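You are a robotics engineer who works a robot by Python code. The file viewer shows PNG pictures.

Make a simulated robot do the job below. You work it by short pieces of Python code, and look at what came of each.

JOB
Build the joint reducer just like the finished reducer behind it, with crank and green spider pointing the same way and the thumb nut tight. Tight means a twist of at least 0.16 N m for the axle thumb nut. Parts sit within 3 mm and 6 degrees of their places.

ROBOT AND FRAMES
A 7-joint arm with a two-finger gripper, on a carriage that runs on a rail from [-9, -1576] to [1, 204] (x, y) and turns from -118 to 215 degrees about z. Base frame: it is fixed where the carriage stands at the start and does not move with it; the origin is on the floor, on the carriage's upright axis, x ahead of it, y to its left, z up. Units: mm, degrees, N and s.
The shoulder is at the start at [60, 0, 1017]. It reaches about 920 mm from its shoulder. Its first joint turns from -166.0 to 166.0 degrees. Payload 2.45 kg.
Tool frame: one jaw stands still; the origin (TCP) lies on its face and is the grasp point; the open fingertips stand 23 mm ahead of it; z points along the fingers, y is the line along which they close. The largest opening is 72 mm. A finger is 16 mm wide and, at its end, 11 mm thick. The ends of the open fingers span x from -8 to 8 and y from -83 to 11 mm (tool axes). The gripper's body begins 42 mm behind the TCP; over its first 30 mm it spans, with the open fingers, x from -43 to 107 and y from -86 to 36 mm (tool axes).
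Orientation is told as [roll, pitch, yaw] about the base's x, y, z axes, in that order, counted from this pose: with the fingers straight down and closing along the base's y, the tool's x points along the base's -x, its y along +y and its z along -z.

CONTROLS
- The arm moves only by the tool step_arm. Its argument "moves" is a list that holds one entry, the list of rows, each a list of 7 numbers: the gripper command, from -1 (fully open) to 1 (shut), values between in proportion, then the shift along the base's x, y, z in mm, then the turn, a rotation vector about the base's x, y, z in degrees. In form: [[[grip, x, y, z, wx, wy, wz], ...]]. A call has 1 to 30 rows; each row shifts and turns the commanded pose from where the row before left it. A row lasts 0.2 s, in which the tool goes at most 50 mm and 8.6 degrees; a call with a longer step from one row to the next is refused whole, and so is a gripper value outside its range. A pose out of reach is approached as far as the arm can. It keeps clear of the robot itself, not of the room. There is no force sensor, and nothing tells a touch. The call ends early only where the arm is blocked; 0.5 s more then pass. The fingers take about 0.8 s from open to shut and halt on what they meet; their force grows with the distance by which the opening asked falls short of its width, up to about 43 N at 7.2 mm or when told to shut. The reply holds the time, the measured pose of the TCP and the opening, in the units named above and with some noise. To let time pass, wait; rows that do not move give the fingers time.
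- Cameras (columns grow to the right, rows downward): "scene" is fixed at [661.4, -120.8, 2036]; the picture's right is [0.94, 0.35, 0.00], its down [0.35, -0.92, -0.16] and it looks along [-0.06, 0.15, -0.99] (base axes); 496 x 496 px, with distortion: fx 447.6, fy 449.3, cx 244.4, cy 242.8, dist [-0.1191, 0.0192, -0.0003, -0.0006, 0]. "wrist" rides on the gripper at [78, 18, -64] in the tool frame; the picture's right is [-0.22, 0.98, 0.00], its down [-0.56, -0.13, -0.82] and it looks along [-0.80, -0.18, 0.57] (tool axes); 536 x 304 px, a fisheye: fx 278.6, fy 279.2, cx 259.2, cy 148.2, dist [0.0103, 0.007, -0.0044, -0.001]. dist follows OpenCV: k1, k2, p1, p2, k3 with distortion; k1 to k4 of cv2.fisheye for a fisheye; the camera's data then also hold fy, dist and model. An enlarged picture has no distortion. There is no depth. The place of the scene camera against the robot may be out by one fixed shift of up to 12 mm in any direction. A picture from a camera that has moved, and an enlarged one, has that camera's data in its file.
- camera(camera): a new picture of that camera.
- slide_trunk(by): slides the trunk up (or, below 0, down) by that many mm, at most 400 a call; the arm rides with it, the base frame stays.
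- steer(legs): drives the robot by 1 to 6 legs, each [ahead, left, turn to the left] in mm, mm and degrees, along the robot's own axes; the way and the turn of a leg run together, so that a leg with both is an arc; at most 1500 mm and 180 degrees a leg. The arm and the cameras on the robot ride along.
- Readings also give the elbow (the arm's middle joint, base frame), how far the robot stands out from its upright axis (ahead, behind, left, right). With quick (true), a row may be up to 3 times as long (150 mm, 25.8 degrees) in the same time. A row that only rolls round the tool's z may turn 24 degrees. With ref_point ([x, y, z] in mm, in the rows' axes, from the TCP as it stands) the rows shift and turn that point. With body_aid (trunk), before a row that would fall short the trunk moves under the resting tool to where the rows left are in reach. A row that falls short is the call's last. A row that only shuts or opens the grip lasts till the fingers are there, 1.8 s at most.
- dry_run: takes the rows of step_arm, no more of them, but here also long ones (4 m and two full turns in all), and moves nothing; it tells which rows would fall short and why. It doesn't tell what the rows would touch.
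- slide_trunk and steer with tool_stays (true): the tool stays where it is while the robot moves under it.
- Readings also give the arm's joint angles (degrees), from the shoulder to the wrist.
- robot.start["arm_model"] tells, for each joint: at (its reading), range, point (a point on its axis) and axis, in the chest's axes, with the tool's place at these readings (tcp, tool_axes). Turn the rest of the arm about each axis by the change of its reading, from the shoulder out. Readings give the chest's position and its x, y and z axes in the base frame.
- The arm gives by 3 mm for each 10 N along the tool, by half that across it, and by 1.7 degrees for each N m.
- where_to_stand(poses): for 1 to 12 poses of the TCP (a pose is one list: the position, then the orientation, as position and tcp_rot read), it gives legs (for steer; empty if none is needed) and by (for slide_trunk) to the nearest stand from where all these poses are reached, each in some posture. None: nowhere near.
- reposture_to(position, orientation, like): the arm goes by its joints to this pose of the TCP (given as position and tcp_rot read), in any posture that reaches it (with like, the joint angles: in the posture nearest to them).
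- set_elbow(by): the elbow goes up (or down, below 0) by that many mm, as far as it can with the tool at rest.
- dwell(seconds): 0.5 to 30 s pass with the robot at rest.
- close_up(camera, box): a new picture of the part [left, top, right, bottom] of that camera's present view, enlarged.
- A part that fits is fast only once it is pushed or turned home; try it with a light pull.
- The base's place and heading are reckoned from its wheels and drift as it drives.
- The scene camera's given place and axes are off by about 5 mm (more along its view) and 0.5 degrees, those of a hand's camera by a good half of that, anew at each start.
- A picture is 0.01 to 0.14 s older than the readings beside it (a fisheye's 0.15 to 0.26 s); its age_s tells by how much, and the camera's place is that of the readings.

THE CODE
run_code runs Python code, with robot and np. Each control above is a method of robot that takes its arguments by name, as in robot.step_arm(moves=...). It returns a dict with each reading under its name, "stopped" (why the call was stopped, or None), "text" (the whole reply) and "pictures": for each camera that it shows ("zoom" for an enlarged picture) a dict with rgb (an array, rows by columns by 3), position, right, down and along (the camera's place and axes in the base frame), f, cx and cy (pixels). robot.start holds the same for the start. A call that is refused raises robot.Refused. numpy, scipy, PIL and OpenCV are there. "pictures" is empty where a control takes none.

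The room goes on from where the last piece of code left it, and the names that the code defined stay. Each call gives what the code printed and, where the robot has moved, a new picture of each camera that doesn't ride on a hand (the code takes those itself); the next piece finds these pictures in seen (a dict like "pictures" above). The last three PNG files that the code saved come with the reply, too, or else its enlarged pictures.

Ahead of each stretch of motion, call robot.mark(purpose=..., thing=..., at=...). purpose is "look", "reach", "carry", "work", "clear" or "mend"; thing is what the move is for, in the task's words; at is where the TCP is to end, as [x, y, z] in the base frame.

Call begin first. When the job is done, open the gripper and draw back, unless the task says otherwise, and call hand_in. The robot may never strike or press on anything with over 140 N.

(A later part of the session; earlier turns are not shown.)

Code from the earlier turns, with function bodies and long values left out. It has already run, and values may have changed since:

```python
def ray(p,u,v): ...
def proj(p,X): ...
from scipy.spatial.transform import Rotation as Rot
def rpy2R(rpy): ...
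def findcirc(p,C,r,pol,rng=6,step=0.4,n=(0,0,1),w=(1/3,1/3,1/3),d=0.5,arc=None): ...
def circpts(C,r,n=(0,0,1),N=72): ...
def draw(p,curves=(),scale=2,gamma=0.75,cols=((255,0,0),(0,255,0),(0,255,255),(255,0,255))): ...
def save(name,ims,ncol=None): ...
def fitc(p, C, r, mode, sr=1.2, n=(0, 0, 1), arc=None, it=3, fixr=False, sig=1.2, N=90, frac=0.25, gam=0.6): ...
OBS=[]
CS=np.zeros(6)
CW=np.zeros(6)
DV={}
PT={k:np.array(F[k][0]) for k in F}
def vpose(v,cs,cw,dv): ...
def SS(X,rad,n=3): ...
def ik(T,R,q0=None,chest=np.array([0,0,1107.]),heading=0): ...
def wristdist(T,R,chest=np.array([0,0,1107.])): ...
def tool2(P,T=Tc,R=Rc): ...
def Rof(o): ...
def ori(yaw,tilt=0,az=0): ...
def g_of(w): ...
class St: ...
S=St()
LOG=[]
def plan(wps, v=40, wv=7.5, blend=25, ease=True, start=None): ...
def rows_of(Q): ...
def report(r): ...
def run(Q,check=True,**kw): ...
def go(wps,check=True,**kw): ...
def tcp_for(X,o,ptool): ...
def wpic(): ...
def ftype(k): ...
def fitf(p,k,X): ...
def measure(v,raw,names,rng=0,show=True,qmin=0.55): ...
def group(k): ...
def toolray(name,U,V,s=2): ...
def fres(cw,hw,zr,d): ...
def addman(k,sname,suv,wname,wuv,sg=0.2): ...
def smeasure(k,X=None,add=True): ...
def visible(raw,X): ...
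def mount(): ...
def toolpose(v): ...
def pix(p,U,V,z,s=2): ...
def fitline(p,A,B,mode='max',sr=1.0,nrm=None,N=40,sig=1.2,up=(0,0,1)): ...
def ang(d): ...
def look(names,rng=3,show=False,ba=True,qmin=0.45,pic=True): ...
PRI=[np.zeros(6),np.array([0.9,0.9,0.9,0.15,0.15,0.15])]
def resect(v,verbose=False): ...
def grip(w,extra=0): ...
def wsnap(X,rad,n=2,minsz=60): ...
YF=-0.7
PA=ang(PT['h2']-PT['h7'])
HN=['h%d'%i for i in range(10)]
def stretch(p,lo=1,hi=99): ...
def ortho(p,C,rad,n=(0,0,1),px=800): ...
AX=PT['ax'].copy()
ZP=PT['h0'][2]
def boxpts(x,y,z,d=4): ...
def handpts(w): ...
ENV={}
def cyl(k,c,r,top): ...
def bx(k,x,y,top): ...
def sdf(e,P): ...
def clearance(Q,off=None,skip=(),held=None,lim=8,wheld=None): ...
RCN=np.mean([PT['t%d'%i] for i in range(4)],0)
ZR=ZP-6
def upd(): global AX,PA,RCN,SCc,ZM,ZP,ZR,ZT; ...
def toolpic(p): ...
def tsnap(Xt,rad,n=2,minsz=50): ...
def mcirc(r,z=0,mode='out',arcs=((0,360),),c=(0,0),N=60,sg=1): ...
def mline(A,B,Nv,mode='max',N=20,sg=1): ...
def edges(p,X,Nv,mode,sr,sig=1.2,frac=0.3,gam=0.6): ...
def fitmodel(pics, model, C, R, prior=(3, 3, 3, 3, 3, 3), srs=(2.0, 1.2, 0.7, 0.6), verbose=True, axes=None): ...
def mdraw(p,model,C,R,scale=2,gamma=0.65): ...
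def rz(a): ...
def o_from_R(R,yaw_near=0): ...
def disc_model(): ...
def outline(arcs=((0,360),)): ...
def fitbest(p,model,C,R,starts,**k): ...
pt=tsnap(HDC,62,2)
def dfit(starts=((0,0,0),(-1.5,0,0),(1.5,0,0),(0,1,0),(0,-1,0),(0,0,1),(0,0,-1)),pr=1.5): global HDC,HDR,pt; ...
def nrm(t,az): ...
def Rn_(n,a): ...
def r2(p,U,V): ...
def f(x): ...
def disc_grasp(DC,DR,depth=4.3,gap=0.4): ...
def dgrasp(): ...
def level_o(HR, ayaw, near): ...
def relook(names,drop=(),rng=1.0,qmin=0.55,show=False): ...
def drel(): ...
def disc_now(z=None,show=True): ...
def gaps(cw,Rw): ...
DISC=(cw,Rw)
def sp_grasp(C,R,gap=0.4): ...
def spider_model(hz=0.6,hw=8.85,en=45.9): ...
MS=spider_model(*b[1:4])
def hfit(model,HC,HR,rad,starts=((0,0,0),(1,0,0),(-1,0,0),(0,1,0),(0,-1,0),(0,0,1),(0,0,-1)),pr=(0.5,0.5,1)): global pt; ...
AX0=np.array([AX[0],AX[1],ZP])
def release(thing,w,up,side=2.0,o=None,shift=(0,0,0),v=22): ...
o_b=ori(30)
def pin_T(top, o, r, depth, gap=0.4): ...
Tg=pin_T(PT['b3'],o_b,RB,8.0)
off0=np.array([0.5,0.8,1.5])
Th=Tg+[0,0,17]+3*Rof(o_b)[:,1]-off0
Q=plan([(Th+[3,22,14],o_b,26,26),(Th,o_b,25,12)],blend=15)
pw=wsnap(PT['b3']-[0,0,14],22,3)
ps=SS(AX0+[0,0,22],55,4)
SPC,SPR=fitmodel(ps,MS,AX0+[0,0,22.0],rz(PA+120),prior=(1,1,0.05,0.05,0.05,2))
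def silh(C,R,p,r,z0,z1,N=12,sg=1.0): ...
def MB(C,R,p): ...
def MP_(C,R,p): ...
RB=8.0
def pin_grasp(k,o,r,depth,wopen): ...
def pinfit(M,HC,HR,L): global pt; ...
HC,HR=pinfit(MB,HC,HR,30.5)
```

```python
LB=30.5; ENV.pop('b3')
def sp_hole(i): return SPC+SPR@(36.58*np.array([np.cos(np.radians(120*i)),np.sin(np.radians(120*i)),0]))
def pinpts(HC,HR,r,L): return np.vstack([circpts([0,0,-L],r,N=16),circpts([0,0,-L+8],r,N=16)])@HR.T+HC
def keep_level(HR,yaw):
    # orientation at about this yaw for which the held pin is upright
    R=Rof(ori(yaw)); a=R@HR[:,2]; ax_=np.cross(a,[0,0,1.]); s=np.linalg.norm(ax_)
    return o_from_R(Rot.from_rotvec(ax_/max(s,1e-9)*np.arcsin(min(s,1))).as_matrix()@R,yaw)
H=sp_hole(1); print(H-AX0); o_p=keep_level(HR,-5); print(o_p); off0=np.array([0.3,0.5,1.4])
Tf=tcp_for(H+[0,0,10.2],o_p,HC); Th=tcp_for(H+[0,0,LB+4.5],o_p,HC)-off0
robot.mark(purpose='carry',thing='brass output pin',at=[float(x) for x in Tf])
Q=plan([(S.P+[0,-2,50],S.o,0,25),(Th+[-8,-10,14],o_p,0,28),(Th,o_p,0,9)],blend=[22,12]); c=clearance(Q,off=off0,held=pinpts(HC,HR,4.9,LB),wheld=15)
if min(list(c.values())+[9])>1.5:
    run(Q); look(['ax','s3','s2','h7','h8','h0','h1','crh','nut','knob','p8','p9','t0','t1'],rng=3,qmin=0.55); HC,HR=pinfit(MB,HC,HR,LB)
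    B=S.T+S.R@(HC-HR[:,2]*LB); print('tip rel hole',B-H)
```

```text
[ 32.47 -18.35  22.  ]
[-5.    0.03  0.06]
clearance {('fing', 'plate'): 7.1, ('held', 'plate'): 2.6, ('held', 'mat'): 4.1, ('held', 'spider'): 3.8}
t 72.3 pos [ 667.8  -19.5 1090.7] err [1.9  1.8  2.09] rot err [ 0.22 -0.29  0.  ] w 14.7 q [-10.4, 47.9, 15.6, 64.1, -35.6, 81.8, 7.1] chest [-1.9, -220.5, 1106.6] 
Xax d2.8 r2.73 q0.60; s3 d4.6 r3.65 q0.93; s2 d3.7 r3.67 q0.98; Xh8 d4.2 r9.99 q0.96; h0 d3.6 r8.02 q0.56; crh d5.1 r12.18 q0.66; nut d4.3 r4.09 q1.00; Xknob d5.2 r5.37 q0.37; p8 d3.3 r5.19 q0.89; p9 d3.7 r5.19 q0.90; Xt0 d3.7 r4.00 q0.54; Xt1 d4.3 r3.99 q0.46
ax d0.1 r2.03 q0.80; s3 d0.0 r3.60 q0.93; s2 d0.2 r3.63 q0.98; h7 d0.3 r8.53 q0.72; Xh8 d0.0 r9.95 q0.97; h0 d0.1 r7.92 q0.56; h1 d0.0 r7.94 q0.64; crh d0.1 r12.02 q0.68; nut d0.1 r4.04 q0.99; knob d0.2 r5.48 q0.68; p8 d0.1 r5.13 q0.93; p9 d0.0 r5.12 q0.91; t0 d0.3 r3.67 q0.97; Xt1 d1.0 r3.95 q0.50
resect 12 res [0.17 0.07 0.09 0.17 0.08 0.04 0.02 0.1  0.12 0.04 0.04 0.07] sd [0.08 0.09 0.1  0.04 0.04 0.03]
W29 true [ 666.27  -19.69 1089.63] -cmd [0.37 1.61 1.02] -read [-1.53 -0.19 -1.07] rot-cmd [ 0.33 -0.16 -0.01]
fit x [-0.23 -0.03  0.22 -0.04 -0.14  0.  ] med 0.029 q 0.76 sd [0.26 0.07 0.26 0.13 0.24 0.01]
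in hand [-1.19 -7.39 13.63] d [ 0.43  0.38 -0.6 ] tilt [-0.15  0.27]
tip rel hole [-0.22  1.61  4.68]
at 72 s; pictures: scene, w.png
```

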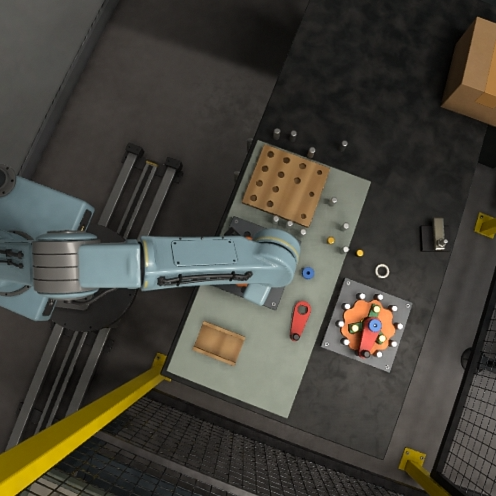

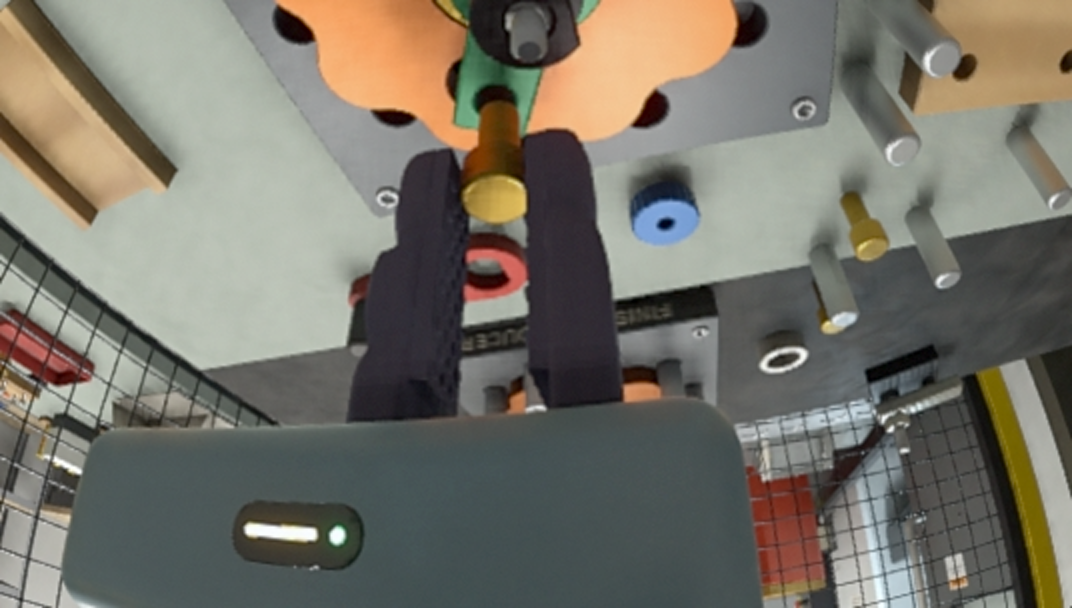

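```python
NB=['s3','s2','h0','h1','crh','nut','p8','p9','t0','ax']
def tiprel(H,L): 
    B=S.T+S.R@(HC-HR[:,2]*L); print('tip rel hole',B-H); return B-H
e=tiprel(H,LB)
go([(S.P+[-e[0],-e[1]+0.3,-3.2],S.o,0,1.8)])
look(NB,rng=2.5,qmin=0.55,pic=False); e=tiprel(H,LB)
if np.hypot(e[0],e[1])<1.2:
    d=np.array([-e[0]*0.7,-e[1]*0.7,-(e[2]+LB-10.2-0.5)])
    go([(S.P+[d[0],d[1],-5],S.o,0,2.6),(S.P+d,S.o,0,6)],blend=1)
    look(NB,rng=2.5,qmin=0.55); pt=tsnap(HC,16,2); C,R=fitmodel(pt,[mcirc(6.45,0,'in')],HC,HR,prior=(1,1,2,1,1,.01)); print('slip',C-HC); tiprel(H,LB)
```

```text
tip rel hole [-0.22  1.61  4.68]
t 73.0 pos [ 667.8  -20.8 1087.1] err [1.68 1.81 1.69] rot err [ 0.23 -0.19  0.  ] w 14.7 q [-10.3, 48.1, 15.6, 64.3, -35.4, 81.3, 7.2] chest [-1.7, -220.4, 1106.6] 
s3 d1.0 r3.61 q0.83; s2 d1.0 r3.62 q0.96; h0 d0.8 r7.92 q0.57; h1 d0.9 r7.93 q0.64; crh d1.1 r12.06 q0.70; nut d0.9 r4.04 q0.99; p8 d1.0 r5.12 q0.88; p9 d0.9 r5.11 q0.91; t0 d1.3 r3.65 q0.93; Xax d1.0 r2.68 q0.60
s3 d0.1 r3.60 q0.83; s2 d0.1 r3.62 q0.96; h0 d0.1 r7.91 q0.57; h1 d0.0 r7.93 q0.64; crh d0.0 r12.03 q0.71; nut d0.1 r4.04 q0.99; p8 d0.1 r5.13 q0.88; p9 d0.1 r5.12 q0.89; t0 d0.1 r3.64 q0.93; ax d0.2 r2.03 q0.80
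resect 10 res [0.05 0.08 0.08 0.06 0.01 0.06 0.06 0.04 0.09 0.1 ] sd [0.09 0.09 0.12 0.05 0.05 0.03]
W30 true [ 666.79  -20.53 1086.96] -cmd [0.67 2.08 1.54] -read [-1.01  0.27 -0.14] rot-cmd [ 0.33 -0.22  0.  ]
tip rel hole [0.34 0.77 2.  ]
t 74.5 pos [ 667.4  -21.2 1066.3] err [1.52 1.95 2.68] rot err [ 0.23 -0.09  0.  ] w 14.7 q [-10.0, 49.1, 15.6, 66.3, -34.5, 77.8, 8.8] chest [-1.9, -220.3, 1106.6] 
s3 d0.7 r3.59 q0.66; s2 d2.0 r3.58 q0.93; Xh0 d2.0 r9.93 q0.98; h1 d1.7 r7.85 q0.60; crh d1.2 r11.91 q0.76; nut d1.8 r4.00 q1.00; p8 d2.8 r5.09 q0.91; p9 d2.9 r5.06 q0.90; t0 d2.3 r3.63 q0.91
s3 d0.1 r3.62 q0.66; s2 d0.1 r3.62 q0.93; Xh0 d0.1 r7.92 q0.48; h1 d0.1 r7.93 q0.60; crh d0.0 r12.00 q0.76; nut d0.1 r4.04 q1.00; p8 d0.1 r5.16 q0.90; p9 d0.1 r5.14 q0.90; t0 d0.1 r3.66 q0.91
resect 8 res [0.05 0.07 0.04 0.01 0.07 0.07 0.05 0.04] sd [0.1  0.15 0.12 0.06 0.05 0.05]
W31 true [ 666.47  -21.15 1066.4 ] -cmd [0.59 2.   2.79] -read [-0.93  0.05  0.1 ] rot-cmd [ 0.34 -0.08 -0.  ]
fit x [ 1.09  0.25 -1.03  0.39 -0.53  0.  ] med 0.046 q 0.80 sd [0.51 0.13 0.52 0.59 0.58 0.01]
slip [-1.07 -0.34  1.03]
tip rel hole [ -0.08   0.16 -18.56]
at 75 s; pictures: scene, w.png
```

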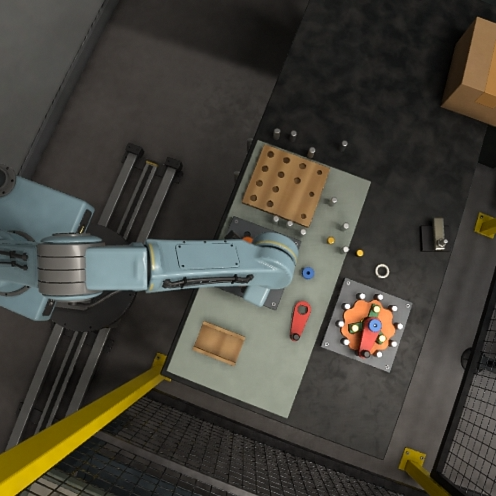

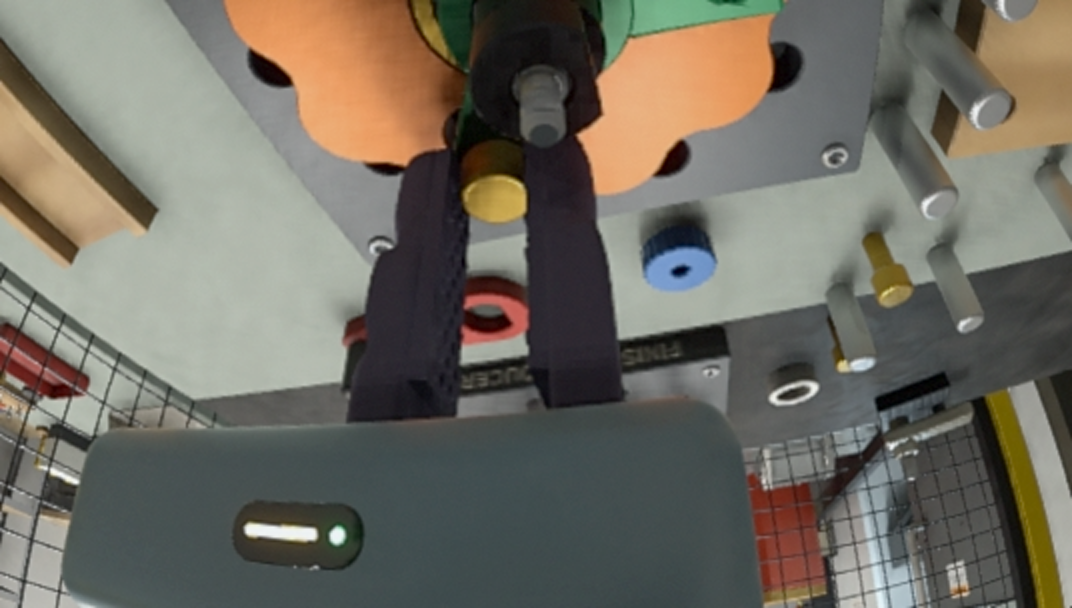

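```python
cyl('B1',H,8,ZP+32.5)
release('brass output pin',22,26)
robot.mark(purpose='reach',thing='steel ring pin',at=[float(PT['p3'][0]),float(PT['p3'][1]+7),float(PT['p3'][2]+9)])
ch0=np.array(S.last['chest position']); ax0=ang(S.last['chest axes'][0])
r=robot.steer(legs=[[0,320,0]]); report(r); print(r['text'])
def resync(r,ch0,ax0):
    ch1=np.array(r['chest position']); da=ang(r['chest axes'][0])-ax0
    S.P=ch1+rz(da)@(S.P-ch0); S.o=np.r_[S.o[0]+da,(rz(da)@np.r_[S.o[1:],0])[:2]]; print('resync',S.P,S.o,S.Pm-S.P)
resync(r,ch0,ax0)
ps=SS(AX0+[0,0,22],55,4); SPC,SPR=fitmodel(ps,MS,AX0+[0,0,22.0],rz(PA+120),prior=(1,1,0.05,0.05,0.05,2)); print(SPC-AX0,(ang(SPR[:,0])-PA)%360)
C,r_,e,q=fitc(ps,sp_hole(1)+[0,0,10.2],6.45,'in'); print(C-sp_hole(1),r_,q)
pd_=SS(AX0+[0,0,12],72,4); cw,Rw=fitmodel(pd_,[outline()],DISC[0],DISC[1],prior=(1,1,0.05,0.05,0.05,2)); print(cw-AX0,(ang(Rw[:,0])-PA)%360); gaps(cw,Rw); save('a',draw(pd_))
```

```text
t 75.1 pos [ 667.6  -21.6 1066.2] err [1.72 1.55 2.58] rot err [ 0.23 -0.09 -0.1 ] w 22.4 q [-10.0, 49.1, 15.6, 66.3, -34.5, 77.8, 8.8] chest [-1.8, -220.4, 1106.6] 
t 76.0 pos [ 667.   -18.8 1091.5] err [0.95 2.36 1.88] rot err [ 0.23 -0.09 -0.1 ] w 22.4 q [-10.5, 47.8, 15.3, 64.2, -35.2, 81.8, 6.9] chest [-1.7, -220.4, 1106.6] 
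t 78.2 pos [ 668.7  292.4 1091. ] err [  2.65 313.56   1.38] rot err [ 0.23 -0.09  0.1 ] w 22.4 q [-10.5, 47.8, 15.3, 64.2, -35.2, 81.8, 6.9] chest [0.1, 87.8, 1106.8] 
t: 78.2
position: [668.7, 292.4, 1091.0]
tcp_rot: [0.3, -0.1, -4.9]
width: 22.4
joint angles: [-10.5, 47.8, 15.3, 64.2, -35.2, 81.8, 6.9]
elbow: [373.6, 160.5, 1351.3]
trunk travel left (down, up): [-589.0, 1.0]
robot x, y, heading: [0.1, 88.9, 0.4]
stands out: [717.0, 228.0, 326.0, 1877.0]
chest position: [0.1, 87.8, 1106.8]
chest axes: [[1.0, 0.0072, -0.0001], [-0.0072, 1.0, 0.0002], [0.0001, -0.0002, 1.0]]
resync [ 667.23  289.11 1089.82] [-4.82  0.03  0.06] [1.47 3.29 1.18]
fit x [-0.37  0.6  -0.01  0.01 -0.   -2.14] med 0.155 q 0.47 sd [0.02 0.02 0.05 0.05 0.05 0.07]
[ 0.62 -0.34 21.99] 117.85848087790009
[ 0.17 -0.14 10.2 ] 6.34994147661422 0.8888888888888888
fit x [-0.26 -0.01  0.02 -0.01  0.   -0.19] med 0.331 q 0.34 sd [0.04 0.05 0.05 0.05 0.05 0.07]
[ 0.1  -3.01 11.94] 120.0886208949857
pin gaps [-0.04, -0.15, -0.22, -0.02, 0.22, 0.68, 1.27, 1.41, 0.92, 0.33]
at 78 s; pictures: scene, a.png
```

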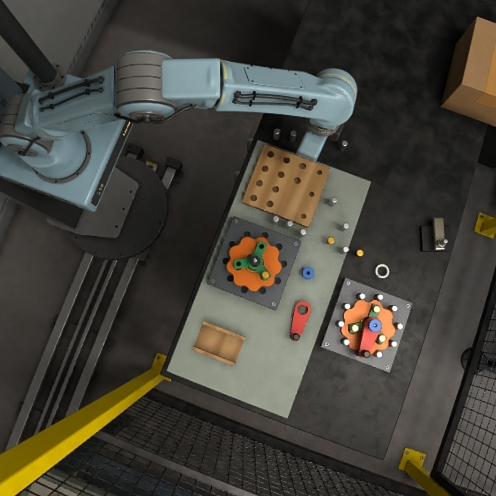

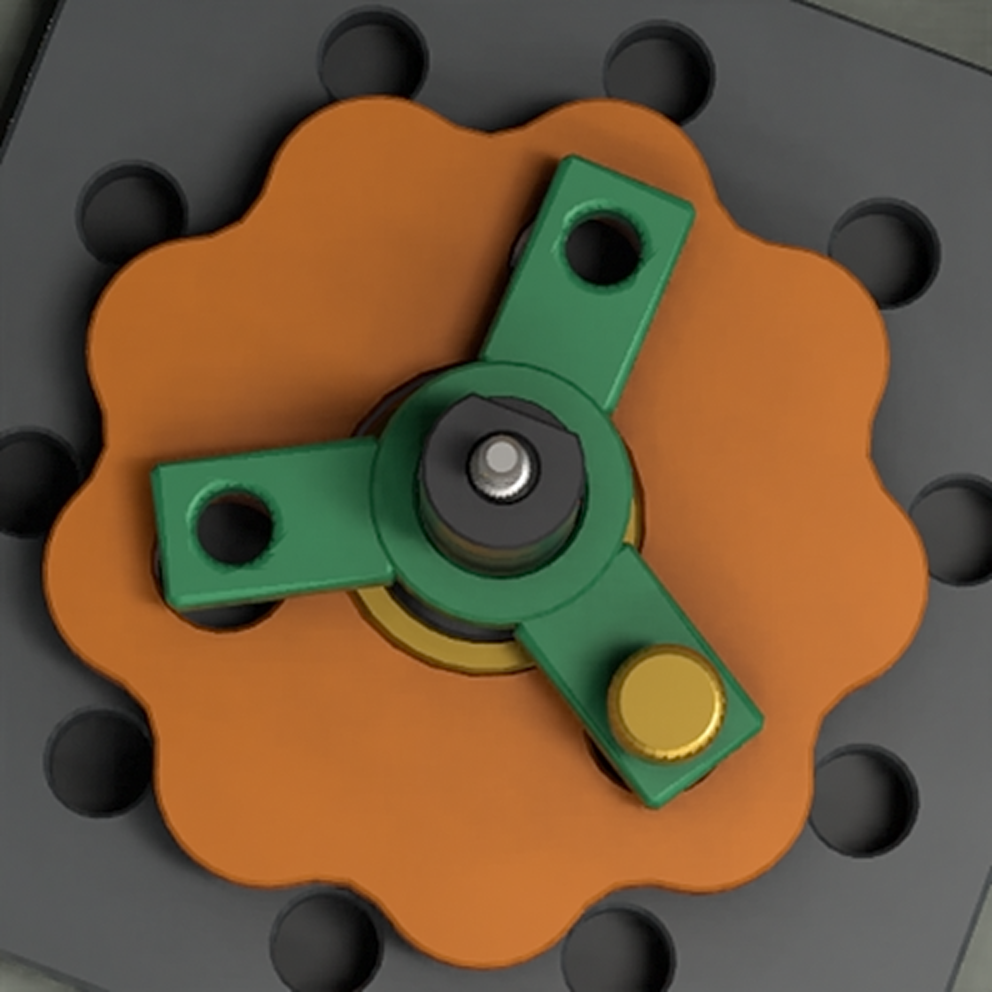

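```python
def look2(names,rng=3,qmin=0.55,pic=False,verbose=False):
    import io,contextlib
    buf=io.StringIO()
    with contextlib.redirect_stdout(buf):
        look([],pic=pic); v=S.v
        measure(v,S.raw,names,rng=rng,show=False,qmin=qmin); resect(v); prune(v,0.6)
        measure(v,S.raw,names,rng=0.8,show=False,qmin=qmin); resect(v); L,res=prune(v,0.3)
    if verbose: print(buf.getvalue())
    S.T,S.R=toolpose(v); S.off=S.T-S.P; S.nf=len(L)
    print(v,'n',len(L),[o[1] for o in L],'res %.2f'%(res.max() if len(L) else 9),'off',S.off,'rot',Rot.from_matrix(S.R@Rof(S.o).T).as_rotvec(degrees=True),'dv',DV[v][:3])
def prune(v,lim):
    while True:
        L=[o for o in OBS if o[0]==v]
        if not L: return L,np.zeros(0)
        pos,M=vpose(v,CS,CW,DV[v]); res=np.array([np.linalg.norm(np.cross((PT[o[1]]-pos)@M,o[2])) for o in L])
        if res.max()<lim or len(L)<=3: return L,res
        bad=L[res.argmax()]; OBS[:]=[o for o in OBS if o is not bad]; resect(v)
def report(r):
    S.last=r; S.Pm=np.array(r['position'],float); S.Rm=rpy2R(r['tcp_rot'])
    e=Rot.from_matrix(S.Rm@Rof(S.o).T).as_rotvec(degrees=True); LOG.append((r['t'],S.P.copy(),S.o.copy(),S.Pm.copy(),e,r['joint angles'],r['width']))
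    print(' t',r['t'],'pos',S.Pm,'err',S.Pm-S.P,'w',r['width'],'q',np.round(r['joint angles']).astype(int),'STOP '+str(r['stopped']) if r['stopped'] else '')
CH=np.array([0.1,88,1106.8]); PRI[0]=np.zeros(6); PRI[1]=np.array([4,4,1.5,0.2,0.2,0.5])
LEFT=['p%d'%i for i in range(1,11)]
look2(['q0','q1','q2','r2','r6','p4','p5','p6','p3','b1','wh','p10','t0','t2'],rng=6,pic=True,verbose=True); print(DV[S.v])
```

```text
W32 true [ 667.06  289.52 1091.91] -cmd [-0.17  0.41  2.09] -read [-1.64 -2.88  0.91] rot-cmd [ 0.29 -0.23 -0.11]
Xq0 d4.5 r5.72 q0.36; q1 d5.9 r5.71 q1.00; q2 d6.8 r5.68 q0.83; r2 d4.8 r7.77 q0.91; r6 d5.4 r7.75 q1.00; p4 d4.4 r5.10 q0.82; Xp5 d6.1 r3.27 q0.91; Xp6 d6.3 r3.46 q0.58; p3 d4.3 r5.29 q1.00; b1 d8.6 r6.78 q0.67
Xq0 d0.9 r5.99 q0.33; q1 d0.1 r5.61 q1.00; q2 d0.2 r5.59 q0.82; r2 d0.1 r7.65 q0.92; r6 d0.1 r7.63 q1.00; p4 d0.1 r5.02 q0.82; Xp5 d1.1 r3.25 q0.84; p3 d0.1 r5.20 q1.00; Xb1 d0.3 r6.71 q0.50

W32 n 6 ['q1', 'q2', 'r2', 'r6', 'p4', 'p3'] res 0.07 off [-0.12  3.94  0.16] rot [ 0.4  -0.2   0.03] dv [ 0.04  3.53 -1.92]
[ 0.04  3.53 -1.92  0.11  0.04  0.14]
at 78 s; pictures: w.png
```

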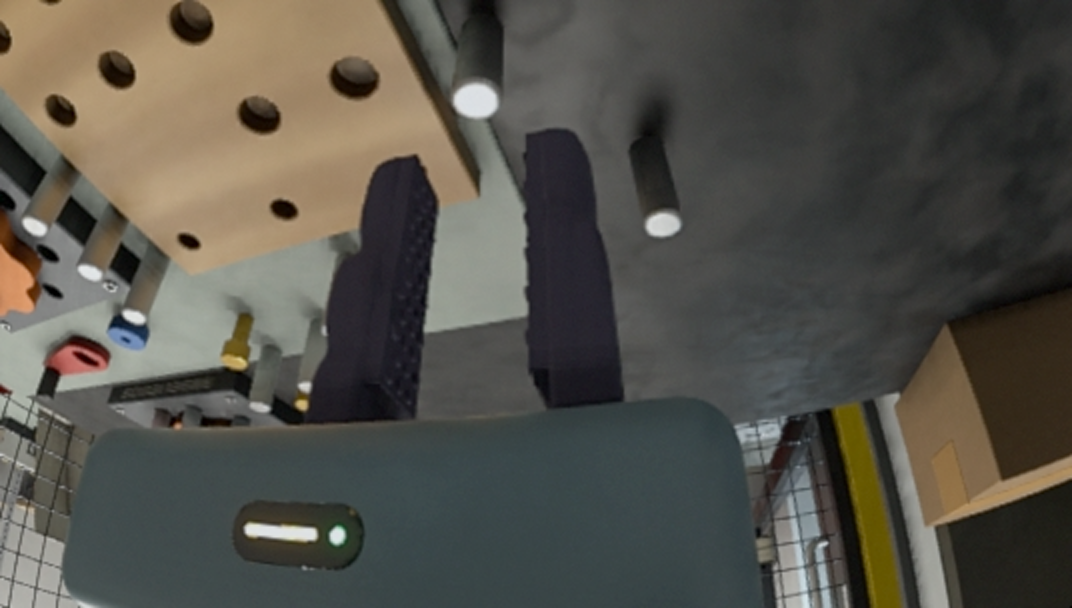

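```python
PRI[0]=np.array([0,2.8,-1.3,0.05,0,0.1]); PRI[1]=np.array([1.5,1.8,1.2,0.15,0.15,0.2])
RP=6.9; LP=40.5; DEP=12.5; PTOP=27.5
ENV.pop('spider'); cyl('hub',AX,18,ZP+22.7)
for i in range(3):
    for j,rr_ in enumerate((26,37)): cyl('arm%d%d'%(i,j),AX0+rr_*np.array([np.cos(np.radians(PA+120*i)),np.sin(np.radians(PA+120*i)),0]),14 if j else 11,ZP+22.1)
ENV.pop('disc'); cyl('disc',AX0+[0,-3.5,0],57,ZP+12.1)
def quiet(f,*a,**k):
    import io,contextlib
    with contextlib.redirect_stdout(io.StringIO()): return f(*a,**k)
def minc(c,ign=()): return min([v for k,v in c.items() if k not in ign]+[9])
PLF=['s0','s1','s2','s3','ax','nut','crh','knob','t0','t1','r7','r8','q1','q2']
def feats(): return PLF+[h for h in HN if h not in FILLED]+LEFT+[b for b in ('b1','b2') if b in ENV]+[k for k in PT if k.startswith('P')]
FILLED=[]
def carry_pin(H,yaw,L,rad,zh,thing,zfin,o_p=None):
    o_p=keep_level(HR,yaw) if o_p is None else o_p; off0=OFFP.copy()
    Tf=tcp_for([H[0],H[1],zfin],o_p,HC); Th=tcp_for([H[0],H[1],zh+L],o_p,HC)-off0
    robot.mark(purpose='carry',thing=thing,at=[float(x) for x in Tf])
    zc=Th[2]-zh+ZP+39; held=pinpts(HC,HR,rad,L); P0_=S.P.copy(); dirh=(Th-P0_)*[1,1,0]; dist=np.linalg.norm(dirh); u=dirh/dist; nn=np.array([-u[1],u[0],0])
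    up_=np.r_[P0_[:2]+u[:2]*4,zc+4]; top=np.r_[Th[:2]-u[:2]*2,zc]
    for side,dz in [(0,0),(15,0),(-15,0),(30,0),(-30,0),(45,0),(-45,0),(0,28)]:
        w=[(up_+[0,0,dz],S.o*0.9+o_p*0.1,0,26)]
        if side: w.append((top-u*min(70,dist*0.5)+nn*side+[0,0,3],S.o*0.25+o_p*0.75,0,42))
        w+=[(top+[0,0,dz],o_p,0,42 if not side else 30),(Th,o_p,0,11)]
        Q=plan(w,blend=[22,35,10] if side else [22,11],wv=8); c=quiet(clearance,Q[1:],off=off0,held=held,wheld=2*rad if rad>6 else 15,skip=('mat','table','plate','disc','rack'))
        if minc(c)>=4.5: break
    else: print('no clear path',c); return False
    print('carry',side,dz,len(Q),c); return run(Q) is not None and not S.last['stopped']
OFFP=np.array([0.3,3.5,0.8])
def seat_pin(H,L,zfin,slow_to,bias=np.zeros(3)):
    global HC,HR
    look2(feats(),pic=True); e=tiprel(H,L)-bias
    if np.hypot(e[0],e[1])>1.3:
        go([(S.P+[-e[0],-e[1],-1.2],S.o,0,1.6)]); look2(feats()); e=tiprel(H,L)-bias
    ztop=(S.T+S.R@HC)[2]; dz=zfin+0.2-ztop; dxy=np.array([-e[0],-e[1],0])
    go([(S.P+dxy+[0,0,-1.8],S.o,0,1.8),(S.P+dxy+[0,0,-slow_to],S.o,0,3.6),(S.P+dxy+[0,0,dz],S.o,0,5.5)],blend=[0.6,1])
    look2(feats(),pic=True); pt=tsnap(HC,14,2); C,R=quiet(fitmodel,pt,[mcirc(5.2 if L>35 else 6.45,0,'in')],HC,HR,prior=(0.3,0.3,3,1,1,.01)); print('slip',C-HC,'top rel',S.T+S.R@HC-[H[0],H[1],zfin])
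def grasp_steel(k,o):
    global HC,HR
    Rerr=S.R@Rof(S.o).T; Tg=pin_T(PT[k],o,RP,DEP); Pg=Tg-S.off; ty=Rof(o)[:,1]
    go([(Pg+2.0*ty+[0,0,DEP+1],o,24,14),(Pg+1.6*ty+[0,0,3.5],o,23,7),(Pg,o,20,3.2)],blend=[5,2]); grip(0)
    LEFT.remove(k); ENV.pop(k); look2(feats()); Cm=S.R.T@(PT[k]-S.T); Cm[1]=-0.5-S.last['width']/2
    HC,HR=pinfit(MP_,Cm,S.R.T,LP); save('a',mdraw(pt,MP_,HC,HR,scale=1))
    if S.nf>=3: HC=(HC+Cm)/2
grasp_steel('p3',ori(-5))
```

```text
t 80.7 pos [ 670.1  284.8 1046.5] err [-0.32  2.27  1.34] w 20.1 q [-10  50  15  68 -34  75  10] 
 t 81.5 pos [ 670.1  284.7 1046.5] err [-0.32  2.17  1.34] w 12.2 q [-10  50  15  68 -34  75  10] 
W33 n 6 ['s2', 'r7', 'q1', 'q2', 'p4', 'p8'] res 0.13 off [-0.63  1.19  0.31] rot [ 0.4  -0.08 -0.32] dv [-1.33  0.08 -0.62]
fit x [ 0.03 -0.01 -0.02  0.    0.02 -0.  ] med 0.037 q 0.90 sd [0.24 0.1  0.25 0.12 0.2  0.01]
in hand [-0.2  -6.53 10.38] d [ 0.09  0.07 -0.23] tilt [0.05 0.24]
at 82 s; pictures: scene, a.png
```

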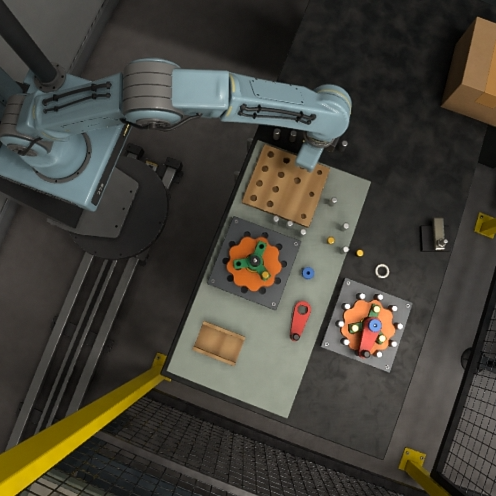

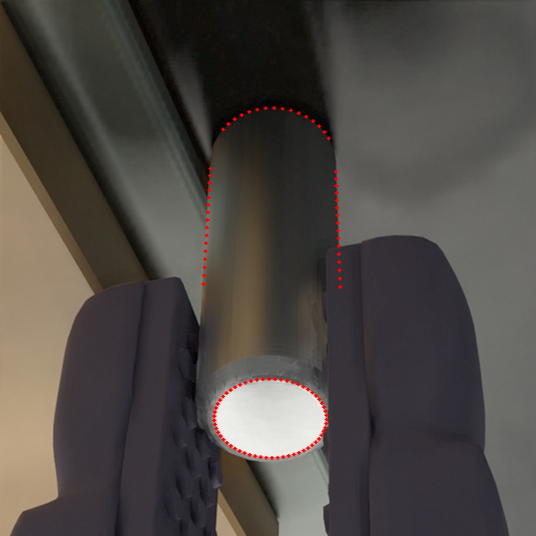

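```python
def carry_pin(H,yaw,L,rad,zh,thing,zfin,o_p=None,back=0):
    o_p=keep_level(HR,yaw) if o_p is None else o_p; off0=OFFP.copy()
    Tf=tcp_for([H[0],H[1],zfin],o_p,HC); Th=tcp_for([H[0],H[1],zh+L],o_p,HC)-off0
    robot.mark(purpose='carry',thing=thing,at=[float(x) for x in Tf])
    zc=Th[2]-zh+ZP+39; held=pinpts(HC,HR,rad,L); P0_=S.P.copy(); dirh=(Th-P0_)*[1,1,0]; dist=np.linalg.norm(dirh); u=dirh/dist; nn=np.array([-u[1],u[0],0])
    up_=np.r_[P0_[:2]+u[:2]*back,zc+4]; top=np.r_[Th[:2]-u[:2]*2,zc]
    for side,dz in [(0,0),(15,0),(-15,0),(30,0),(-30,0),(45,0),(-45,0),(0,28)]:
        w=[(up_+[0,0,dz],S.o,0,26)]
        if side: w.append((top-u*min(70,dist*0.5)+nn*side+[0,0,3],S.o*0.3+o_p*0.7,0,42))
        w+=[(top+[0,0,dz],o_p,0,42 if not side else 30),(Th,o_p,0,11)]
        Q=plan(w,blend=[22,35,10] if side else [22,11],wv=8); c=quiet(clearance,Q[1:],off=off0,held=held,wheld=2*rad if rad>6 else 15,skip=('mat','table','plate','disc','rack'))
        if minc(c,[('held',k) for k in ENV if k.startswith('arm')] if rad<6 else ())>=4.5: break
    else: print('no clear path',c); return False
    print('carry',side,dz,len(Q),c); return run(Q) is not None and not S.last['stopped']
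OFFP=np.array([0.,2.5,0.6])
def rad_out(h): d=(PT[h]-AX0)*[1,1,0]; return d/np.linalg.norm(d)
h='h2'; ok=carry_pin(PT[h],65,LP,RP,ZP+16,'steel ring pin',ZP+PTOP)
if ok: seat_pin(PT[h],LP,ZP+PTOP,7,bias=0.25*rad_out(h))
```

```text
carry 0 0 15 {('held', 'arm01'): 7.1}
 t 84.7 pos [ 629.3   54.1 1087.2] err [ 0.16 -0.6   1.95] w 12.2 q [ 22  40  30  84 -41  73 -73] 
W34 n 9 ['s2', 'nut', 't0', 'r7', 'r8', 'q2', 'h1', 'p10', 'b1'] res 0.11 off [-1.   -0.48  1.77] rot [0.31 0.26 0.1 ] dv [-1.25  0.04  2.29]
tip rel hole [-1.23 -2.69 17.13]
 t 85.5 pos [ 631.4   58.9 1085.4] err [1.03 1.26 1.35] w 12.2 q [ 22  41  30  84 -41  72 -72] 
W35 n 9 ['s2', 'nut', 't0', 'r7', 'r8', 'q2', 'h1', 'p10', 'b1'] res 0.15 off [-0.48 -1.88  0.58] rot [ 0.35  0.2  -0.02] dv [-2.53 -3.59  0.33]
tip rel hole [ 0.57 -1.13 14.75]
 t 87.3 pos [ 629.1   58.6 1059.9] err [-0.7  -0.42  3.4 ] w 12.2 q [ 21  42  29  86 -41  68 -70] 
W36 n 8 ['s2', 'ax', 'nut', 't0', 'r7', 'r8', 'h1', 'b1'] res 0.13 off [-0.27 -1.76  2.37] rot [ 0.05  0.23 -0.09] dv [-1.55 -0.53  0.11]
slip [ 0.22 -0.32 -0.41] top rel [0.35 0.06 2.  ]
at 87 s; pictures: scene, w.png
```

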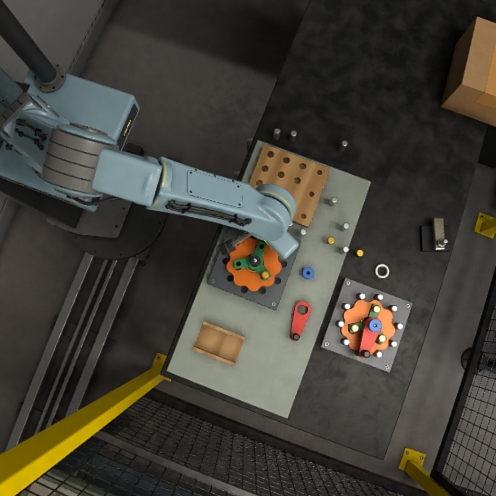

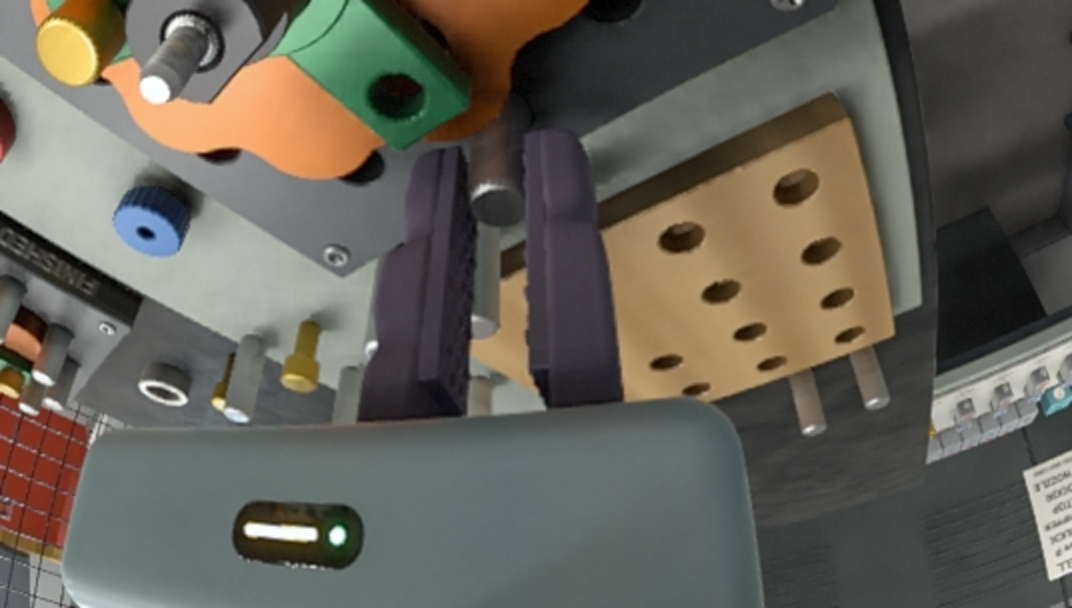

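```python
ps=SS([RCN[0],RCN[1],ZR+27],75,4); ds=[]
for k in range(10):
    if k==7: continue
    a=np.radians(PA-72+36*k); X=np.array([RCN[0]+65*np.cos(a),RCN[1]+65*np.sin(a),ZR+27.5]); p=SS(X,14,1); C,r_,e,q=fitc(p,X,5.3,'in',sr=1.2,sig=1.5)
    o_,d_=ray(p,*proj(p,C)); t=(X[:2]-o_[:2])@d_[:2]/(d_[:2]@d_[:2]); ds.append((o_+d_*t)[2]-ZR); print(k,C-X,round(r_,2),round(q,2),'z %.1f'%ds[-1])
print(np.median(ds),np.linalg.norm(PT['h0']-AX0))
```

```text
0 [ 0.27 -0.41  0.  ] 5.57 0.89 z 27.9
1 [ 0.27 -0.34  0.  ] 5.51 0.8 z 27.9
2 [ 0.24 -0.37  0.  ] 5.52 0.8 z 27.7
3 [ 0.43 -0.34  0.  ] 5.5 0.7 z 28.3
4 [ 0.35 -0.39  0.  ] 5.52 0.81 z 28.2
5 [ 0.38 -0.3   0.  ] 5.52 0.8 z 28.9
6 [ 0.33 -0.22  0.  ] 5.52 0.8 z 28.9
8 [ 0.31 -0.39  0.  ] 5.63 0.86 z 28.4
9 [ 0.26 -0.39  0.  ] 5.59 0.87 z 28.1
28.22060636778042 65.01899490066755
at 87 s; pictures: 1018_zoom.png, 1019_zoom.png, 1020_zoom.png
```

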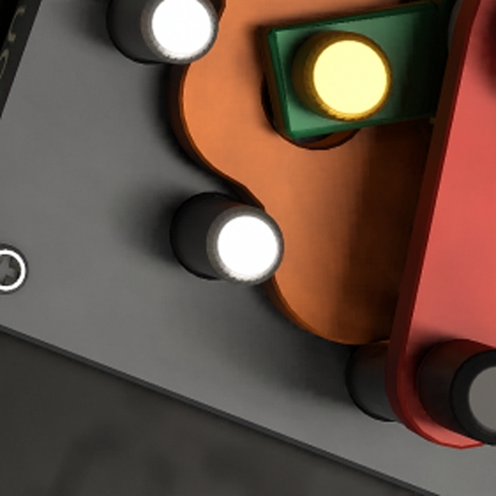

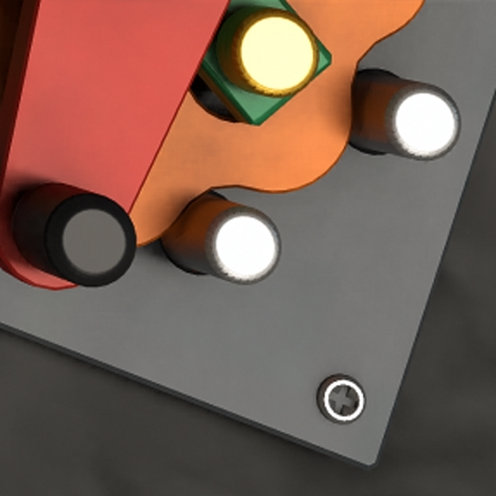

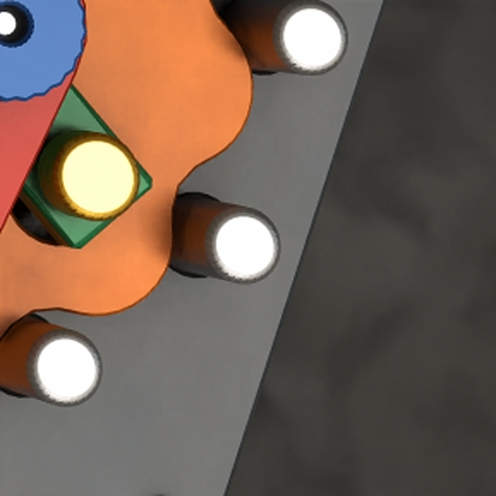

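```python
PTOP=28.4
robot.mark(purpose='work',thing='steel ring pin',at=[float(x) for x in S.P+[0,0,-2]])
go([(S.P+[0,0,-2],S.o,0,2)]); look2(feats()); print('top rel',S.T+S.R@HC-[PT[h][0],PT[h][1],ZP+PTOP])
pt=tsnap(HC,14,2); C,R=fitmodel(pt,[mcirc(5.2,0,'in')],HC,HR,prior=(0.3,0.3,3,1,1,.01)); print('slip',C-HC); save('a',draw(tsnap(HC+[0,0,18],22,2)))
```

```text
t 87.7 pos [ 629.1   58.6 1059.5] err [-0.7  -0.42  5.  ] w 12.2 q [ 21  42  29  86 -41  68 -70] 
W37 n 7 ['s2', 'ax', 'nut', 't0', 'r7', 'r8', 'b1'] res 0.10 off [-0.29 -1.68  3.23] rot [-0.05  0.19 -0.11] dv [-1.56 -0.51 -0.66]
top rel [ 0.34  0.12 -0.03]
fit x [-0.23 -0.31  0.44 -0.56 -1.18  0.  ] med 0.119 q 0.52 sd [0.26 0.11 0.27 0.81 0.72 0.01]
slip [ 0.2  -0.32 -0.45]
at 88 s; pictures: scene, a.png
```

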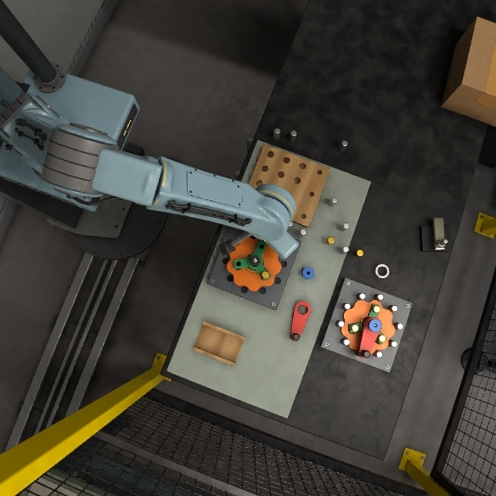

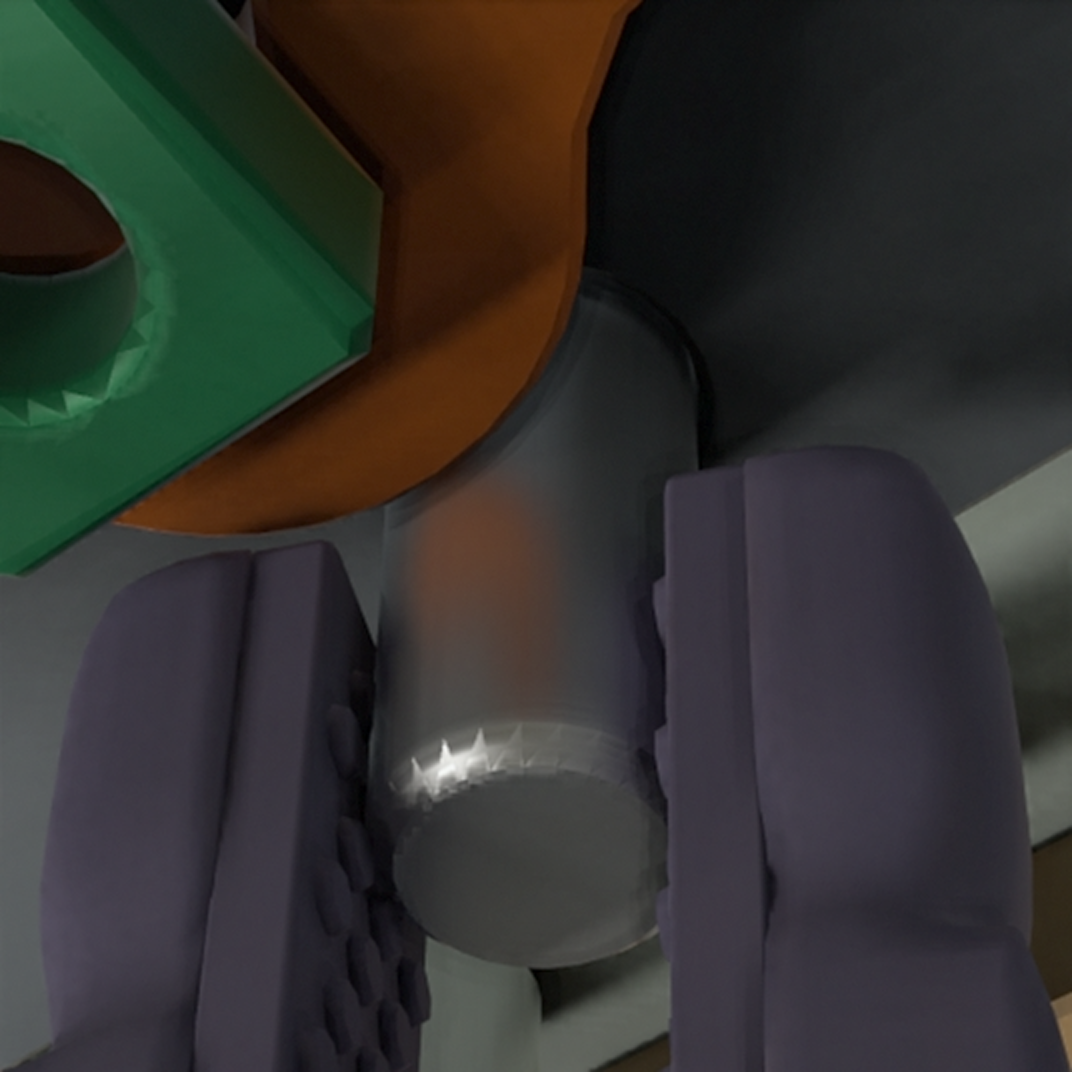

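```python
def done_pin(h,thing='steel ring pin'):
    FILLED.append(h); cyl('P'+h,PT[h],6.9,ZP+PTOP); ty=Rof(S.o)[:,1]
    robot.mark(purpose='clear',thing=thing,at=[float(x) for x in S.P+2*ty+[0,0,23]])
    go([(S.P+[0,0,0.8],S.o,20,1)],ease=False) if False else None
    r=robot.step_arm(moves=[[[g_of(20),0,0,0.6,0,0,0],[g_of(20),0,0,0.4,0,0,0],[g_of(20),0,0,0,0,0,0]]+rows_of(plan([(S.P+2*ty+[0,0,1.5],S.o,20,5),(S.P+2*ty+[0,0,23],S.o,22,16)],blend=1.5,start=np.r_[S.P+[0,0,1.0],S.o,20]))])
    S.P=S.P+2*ty+[0,0,23]; S.w=22; report(r)
def reach_pin(k,o,r=RP,depth=DEP,thing='steel ring pin',offg=None):
    off0=(OFFG if offg is None else offg).copy(); Tg=pin_T(PT[k],o,r,depth); Th=Tg+[0,0,depth+8]+3*Rof(o)[:,1]-off0
    robot.mark(purpose='reach',thing=thing,at=[float(x) for x in Tg])
    P0_=S.P.copy(); d=(Th-P0_)*[1,1,0]; dist=np.linalg.norm(d); u=d/dist; nn=np.array([-u[1],u[0],0]); w_=2*r+10.5
    for side,dz in [(0,0),(0,10),(20,5),(-20,5),(0,22),(35,5),(-35,5),(0,32)]:
        z1=max(P0_[2],Th[2])+6+dz; w=[(np.r_[P0_[:2]+u[:2]*min(22,dist*.25)*(1 if dz<15 else 0.3),z1],S.o*0.88+o*0.12,w_,30)]
        if side: w.append((np.r_[P0_[:2]+u[:2]*min(70,dist*0.5)+nn[:2]*side,z1],S.o*0.6+o*0.4,w_,42))
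        w+=[(np.r_[Th[:2]-u[:2]*8,max(Th[2]+10,z1-8 if dist<140 else 0)],o,w_,42),(Th,o,w_,12)]
        Q=plan(w,blend=[14,30,12] if side else [14,12],wv=8); c=quiet(clearance,Q,off=(off0+S.off)/2)
        if minc(c)>=5: break
    else: print('no clear path',c); return False
    print('reach',k,side,dz,len(Q),c)
    if run(Q) is None or S.last['stopped']: return False
    look2(feats(),pic=True); return S.nf>=3 and any(o_[0]==S.v and o_[1]==k for o_ in OBS)
OFFG=np.array([-0.5,1.0,0.5]); PRI[0]=np.array([-1,0.5,-0.2,0,0,0]); PRI[1]=np.array([1.5,2.2,1.5,0.15,0.15,0.2]); OFFP=np.array([-0.6,0,1.0])
done_pin('h2')
if reach_pin('p2',ori(50)):
    grasp_steel('p2',ori(50)); h='h1'
    if carry_pin(PT[h],42,LP,RP,ZP+16,'steel ring pin',ZP+PTOP): seat_pin(PT[h],LP,ZP+PTOP-0.5,7,bias=0.25*rad_out(h))
```

```text
t 89.6 pos [ 627.3   60.7 1079.9] err [-0.69  0.84  2.37] w 22.4 q [ 22  41  29  85 -40  71 -72] 
reach p2 0 0 10 {}
 t 91.7 pos [ 608.3  309.7 1067.8] err [0.5  1.74 2.47] w 23.8 q [ -6  43  27  81 -40  71 -33] 
W38 n 3 ['q1', 'p2', 'p5'] res 0.03 off [-0.83 -0.64  1.68] rot [ 0.22  0.17 -0.16] dv [-0.72 -0.84  0.48]
 t 93.3 pos [ 611.   309.5 1045.2] err [0.56 1.83 1.55] w 20.8 q [ -6  45  26  82 -40  68 -32] 
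 t 94.1 pos [ 611.1  309.4 1045.1] err [0.66 1.73 1.45] w 12.7 q [ -6  45  26  82 -40  68 -32] 
W39 n 0 [] res 9.00 off [2.74 0.03 0.08] rot [ 0.3   0.02 -0.05] dv [0. 0. 0.]
fit x [ 0.2   0.1  -0.08 -0.1   0.26 -0.  ] med 0.075 q 0.62 sd [0.29 0.19 0.33 0.17 0.25 0.01]
in hand [ 1.88 -7.28  8.73] d [-0.97 -0.43 -0.14] tilt [ 0.31 -0.63]
carry 0 0 13 {}
 t 97.0 pos [ 670.8   50.  1083. ] err [0.49 1.24 0.04] w 12.7 q [ 17  45  23  74 -39  76 -55] 
W40 n 14 ['s3', 'nut', 'crh', 't0', 't1', 'r7', 'r8', 'q1', 'q2', 'h0', 'p5', 'p7', 'p8', 'b1'] res 0.20 off [-0.61 -0.63 -1.67] rot [0.2  0.1  0.02] dv [-1.81 -1.53 -0.5 ]
tip rel hole [-0.1  -0.46 13.3 ]
 t 98.6 pos [ 672.3   49.9 1057.4] err [1.74 0.48 0.15] w 12.7 q [ 17  46  23  76 -39  72 -53] 
W41 n 11 ['s2', 's3', 'nut', 'crh', 't0', 'r7', 'r8', 'q1', 'p7', 'p8', 'b1'] res 0.11 off [-0.8  -0.46  1.26] rot [0.09 0.07 0.01] dv [-0.85  0.48  0.94]
slip [-0.08  0.56 -0.08] top rel [0.04 0.22 3.14]
at 99 s; pictures: scene, a.png, w.png
```

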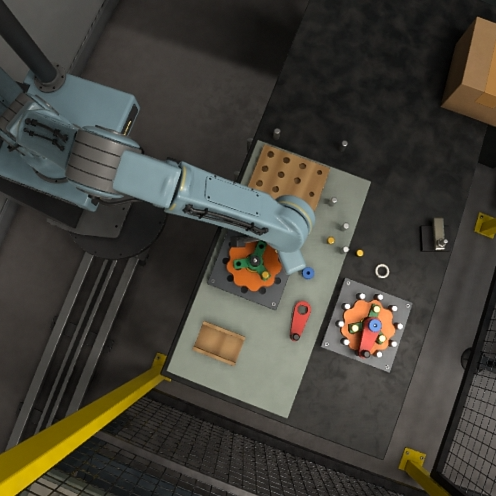

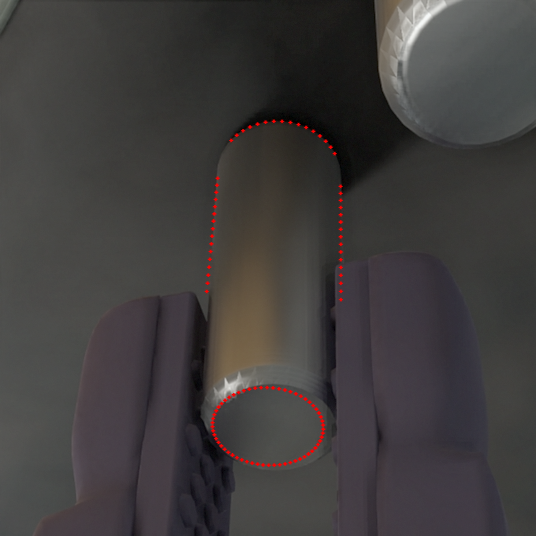

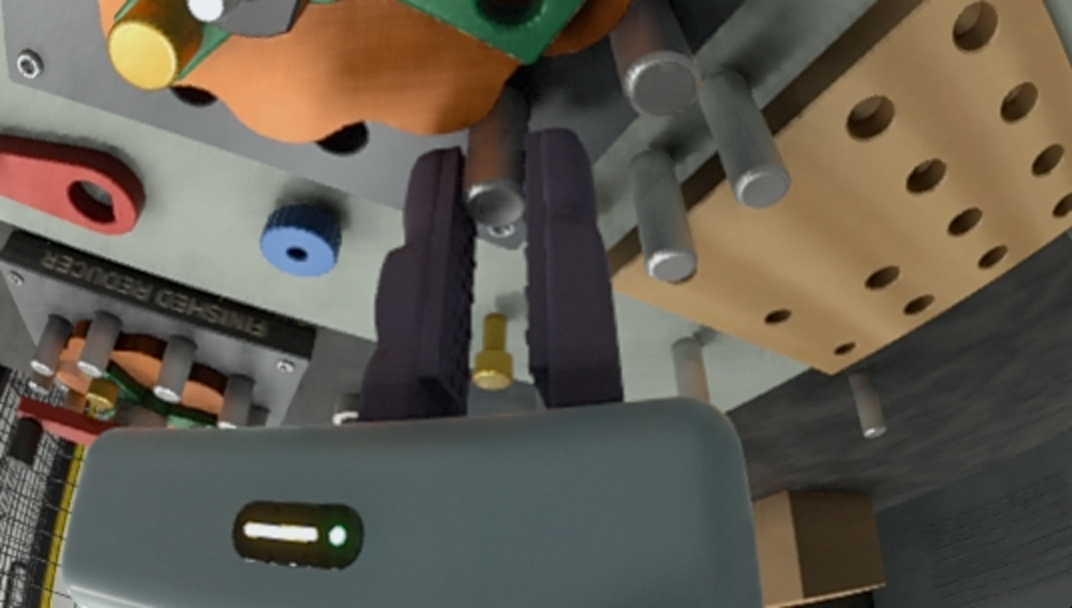

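```python
def top_now(H,zfin): 
    e=S.T+S.R@HC-[H[0],H[1],zfin]; print('top rel',e); return e
def press(H,zfin,dz,thing):
    robot.mark(purpose='work',thing=thing,at=[float(x) for x in S.P+[0,0,-dz]])
    go([(S.P+[0,0,-dz],S.o,0,2.2)]); look2(feats()); return top_now(H,zfin)
press(PT[h],ZP+PTOP,3.8,'steel ring pin')
def pin_height(h,z0=None,r=5.2):
    # height of a seated pin's top, its xy taken as the hole's
    X=np.array([PT[h][0],PT[h][1],ZP+PTOP]) if z0 is None else z0; p=wsnap(X,12,2); C=findcirc(p,X,r,0,rng=3); C,rr,e,q=fitc(p,C,r,'in',sig=1.2)
    o_,d_=ray(p,*proj(p,C)); t=(X[:2]-o_[:2])@d_[:2]/(d_[:2]@d_[:2]); P=o_+d_*t; print(h,'top z rel %.1f lateral %.1f r %.2f q %.2f'%(P[2]-ZP,np.linalg.norm(P[:2]-X[:2]),rr,q)); return P[2]-ZP
pin_height('h2'); pin_height('h1')
```

```text
t 99.2 pos [ 670.5   49.5 1056.3] err [-0.06  0.08  2.85] w 12.7 q [ 17  46  23  76 -39  72 -53] 
W42 n 11 ['s2', 's3', 'ax', 'nut', 'crh', 't0', 'r7', 'r8', 'q1', 'p7', 'p8'] res 0.12 off [-0.75 -0.57  1.82] rot [0.13 0.07 0.03] dv [-2.48  0.03 -1.09]
top rel [ 0.09  0.11 -0.6 ]
h2 top z rel 28.4 lateral 0.4 r 5.54 q 0.84
h1 top z rel 27.9 lateral 0.6 r 5.17 q 0.62
at 99 s; pictures: scene, 1126_zoom.png, 1127_zoom.png, 1128_zoom.png
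```

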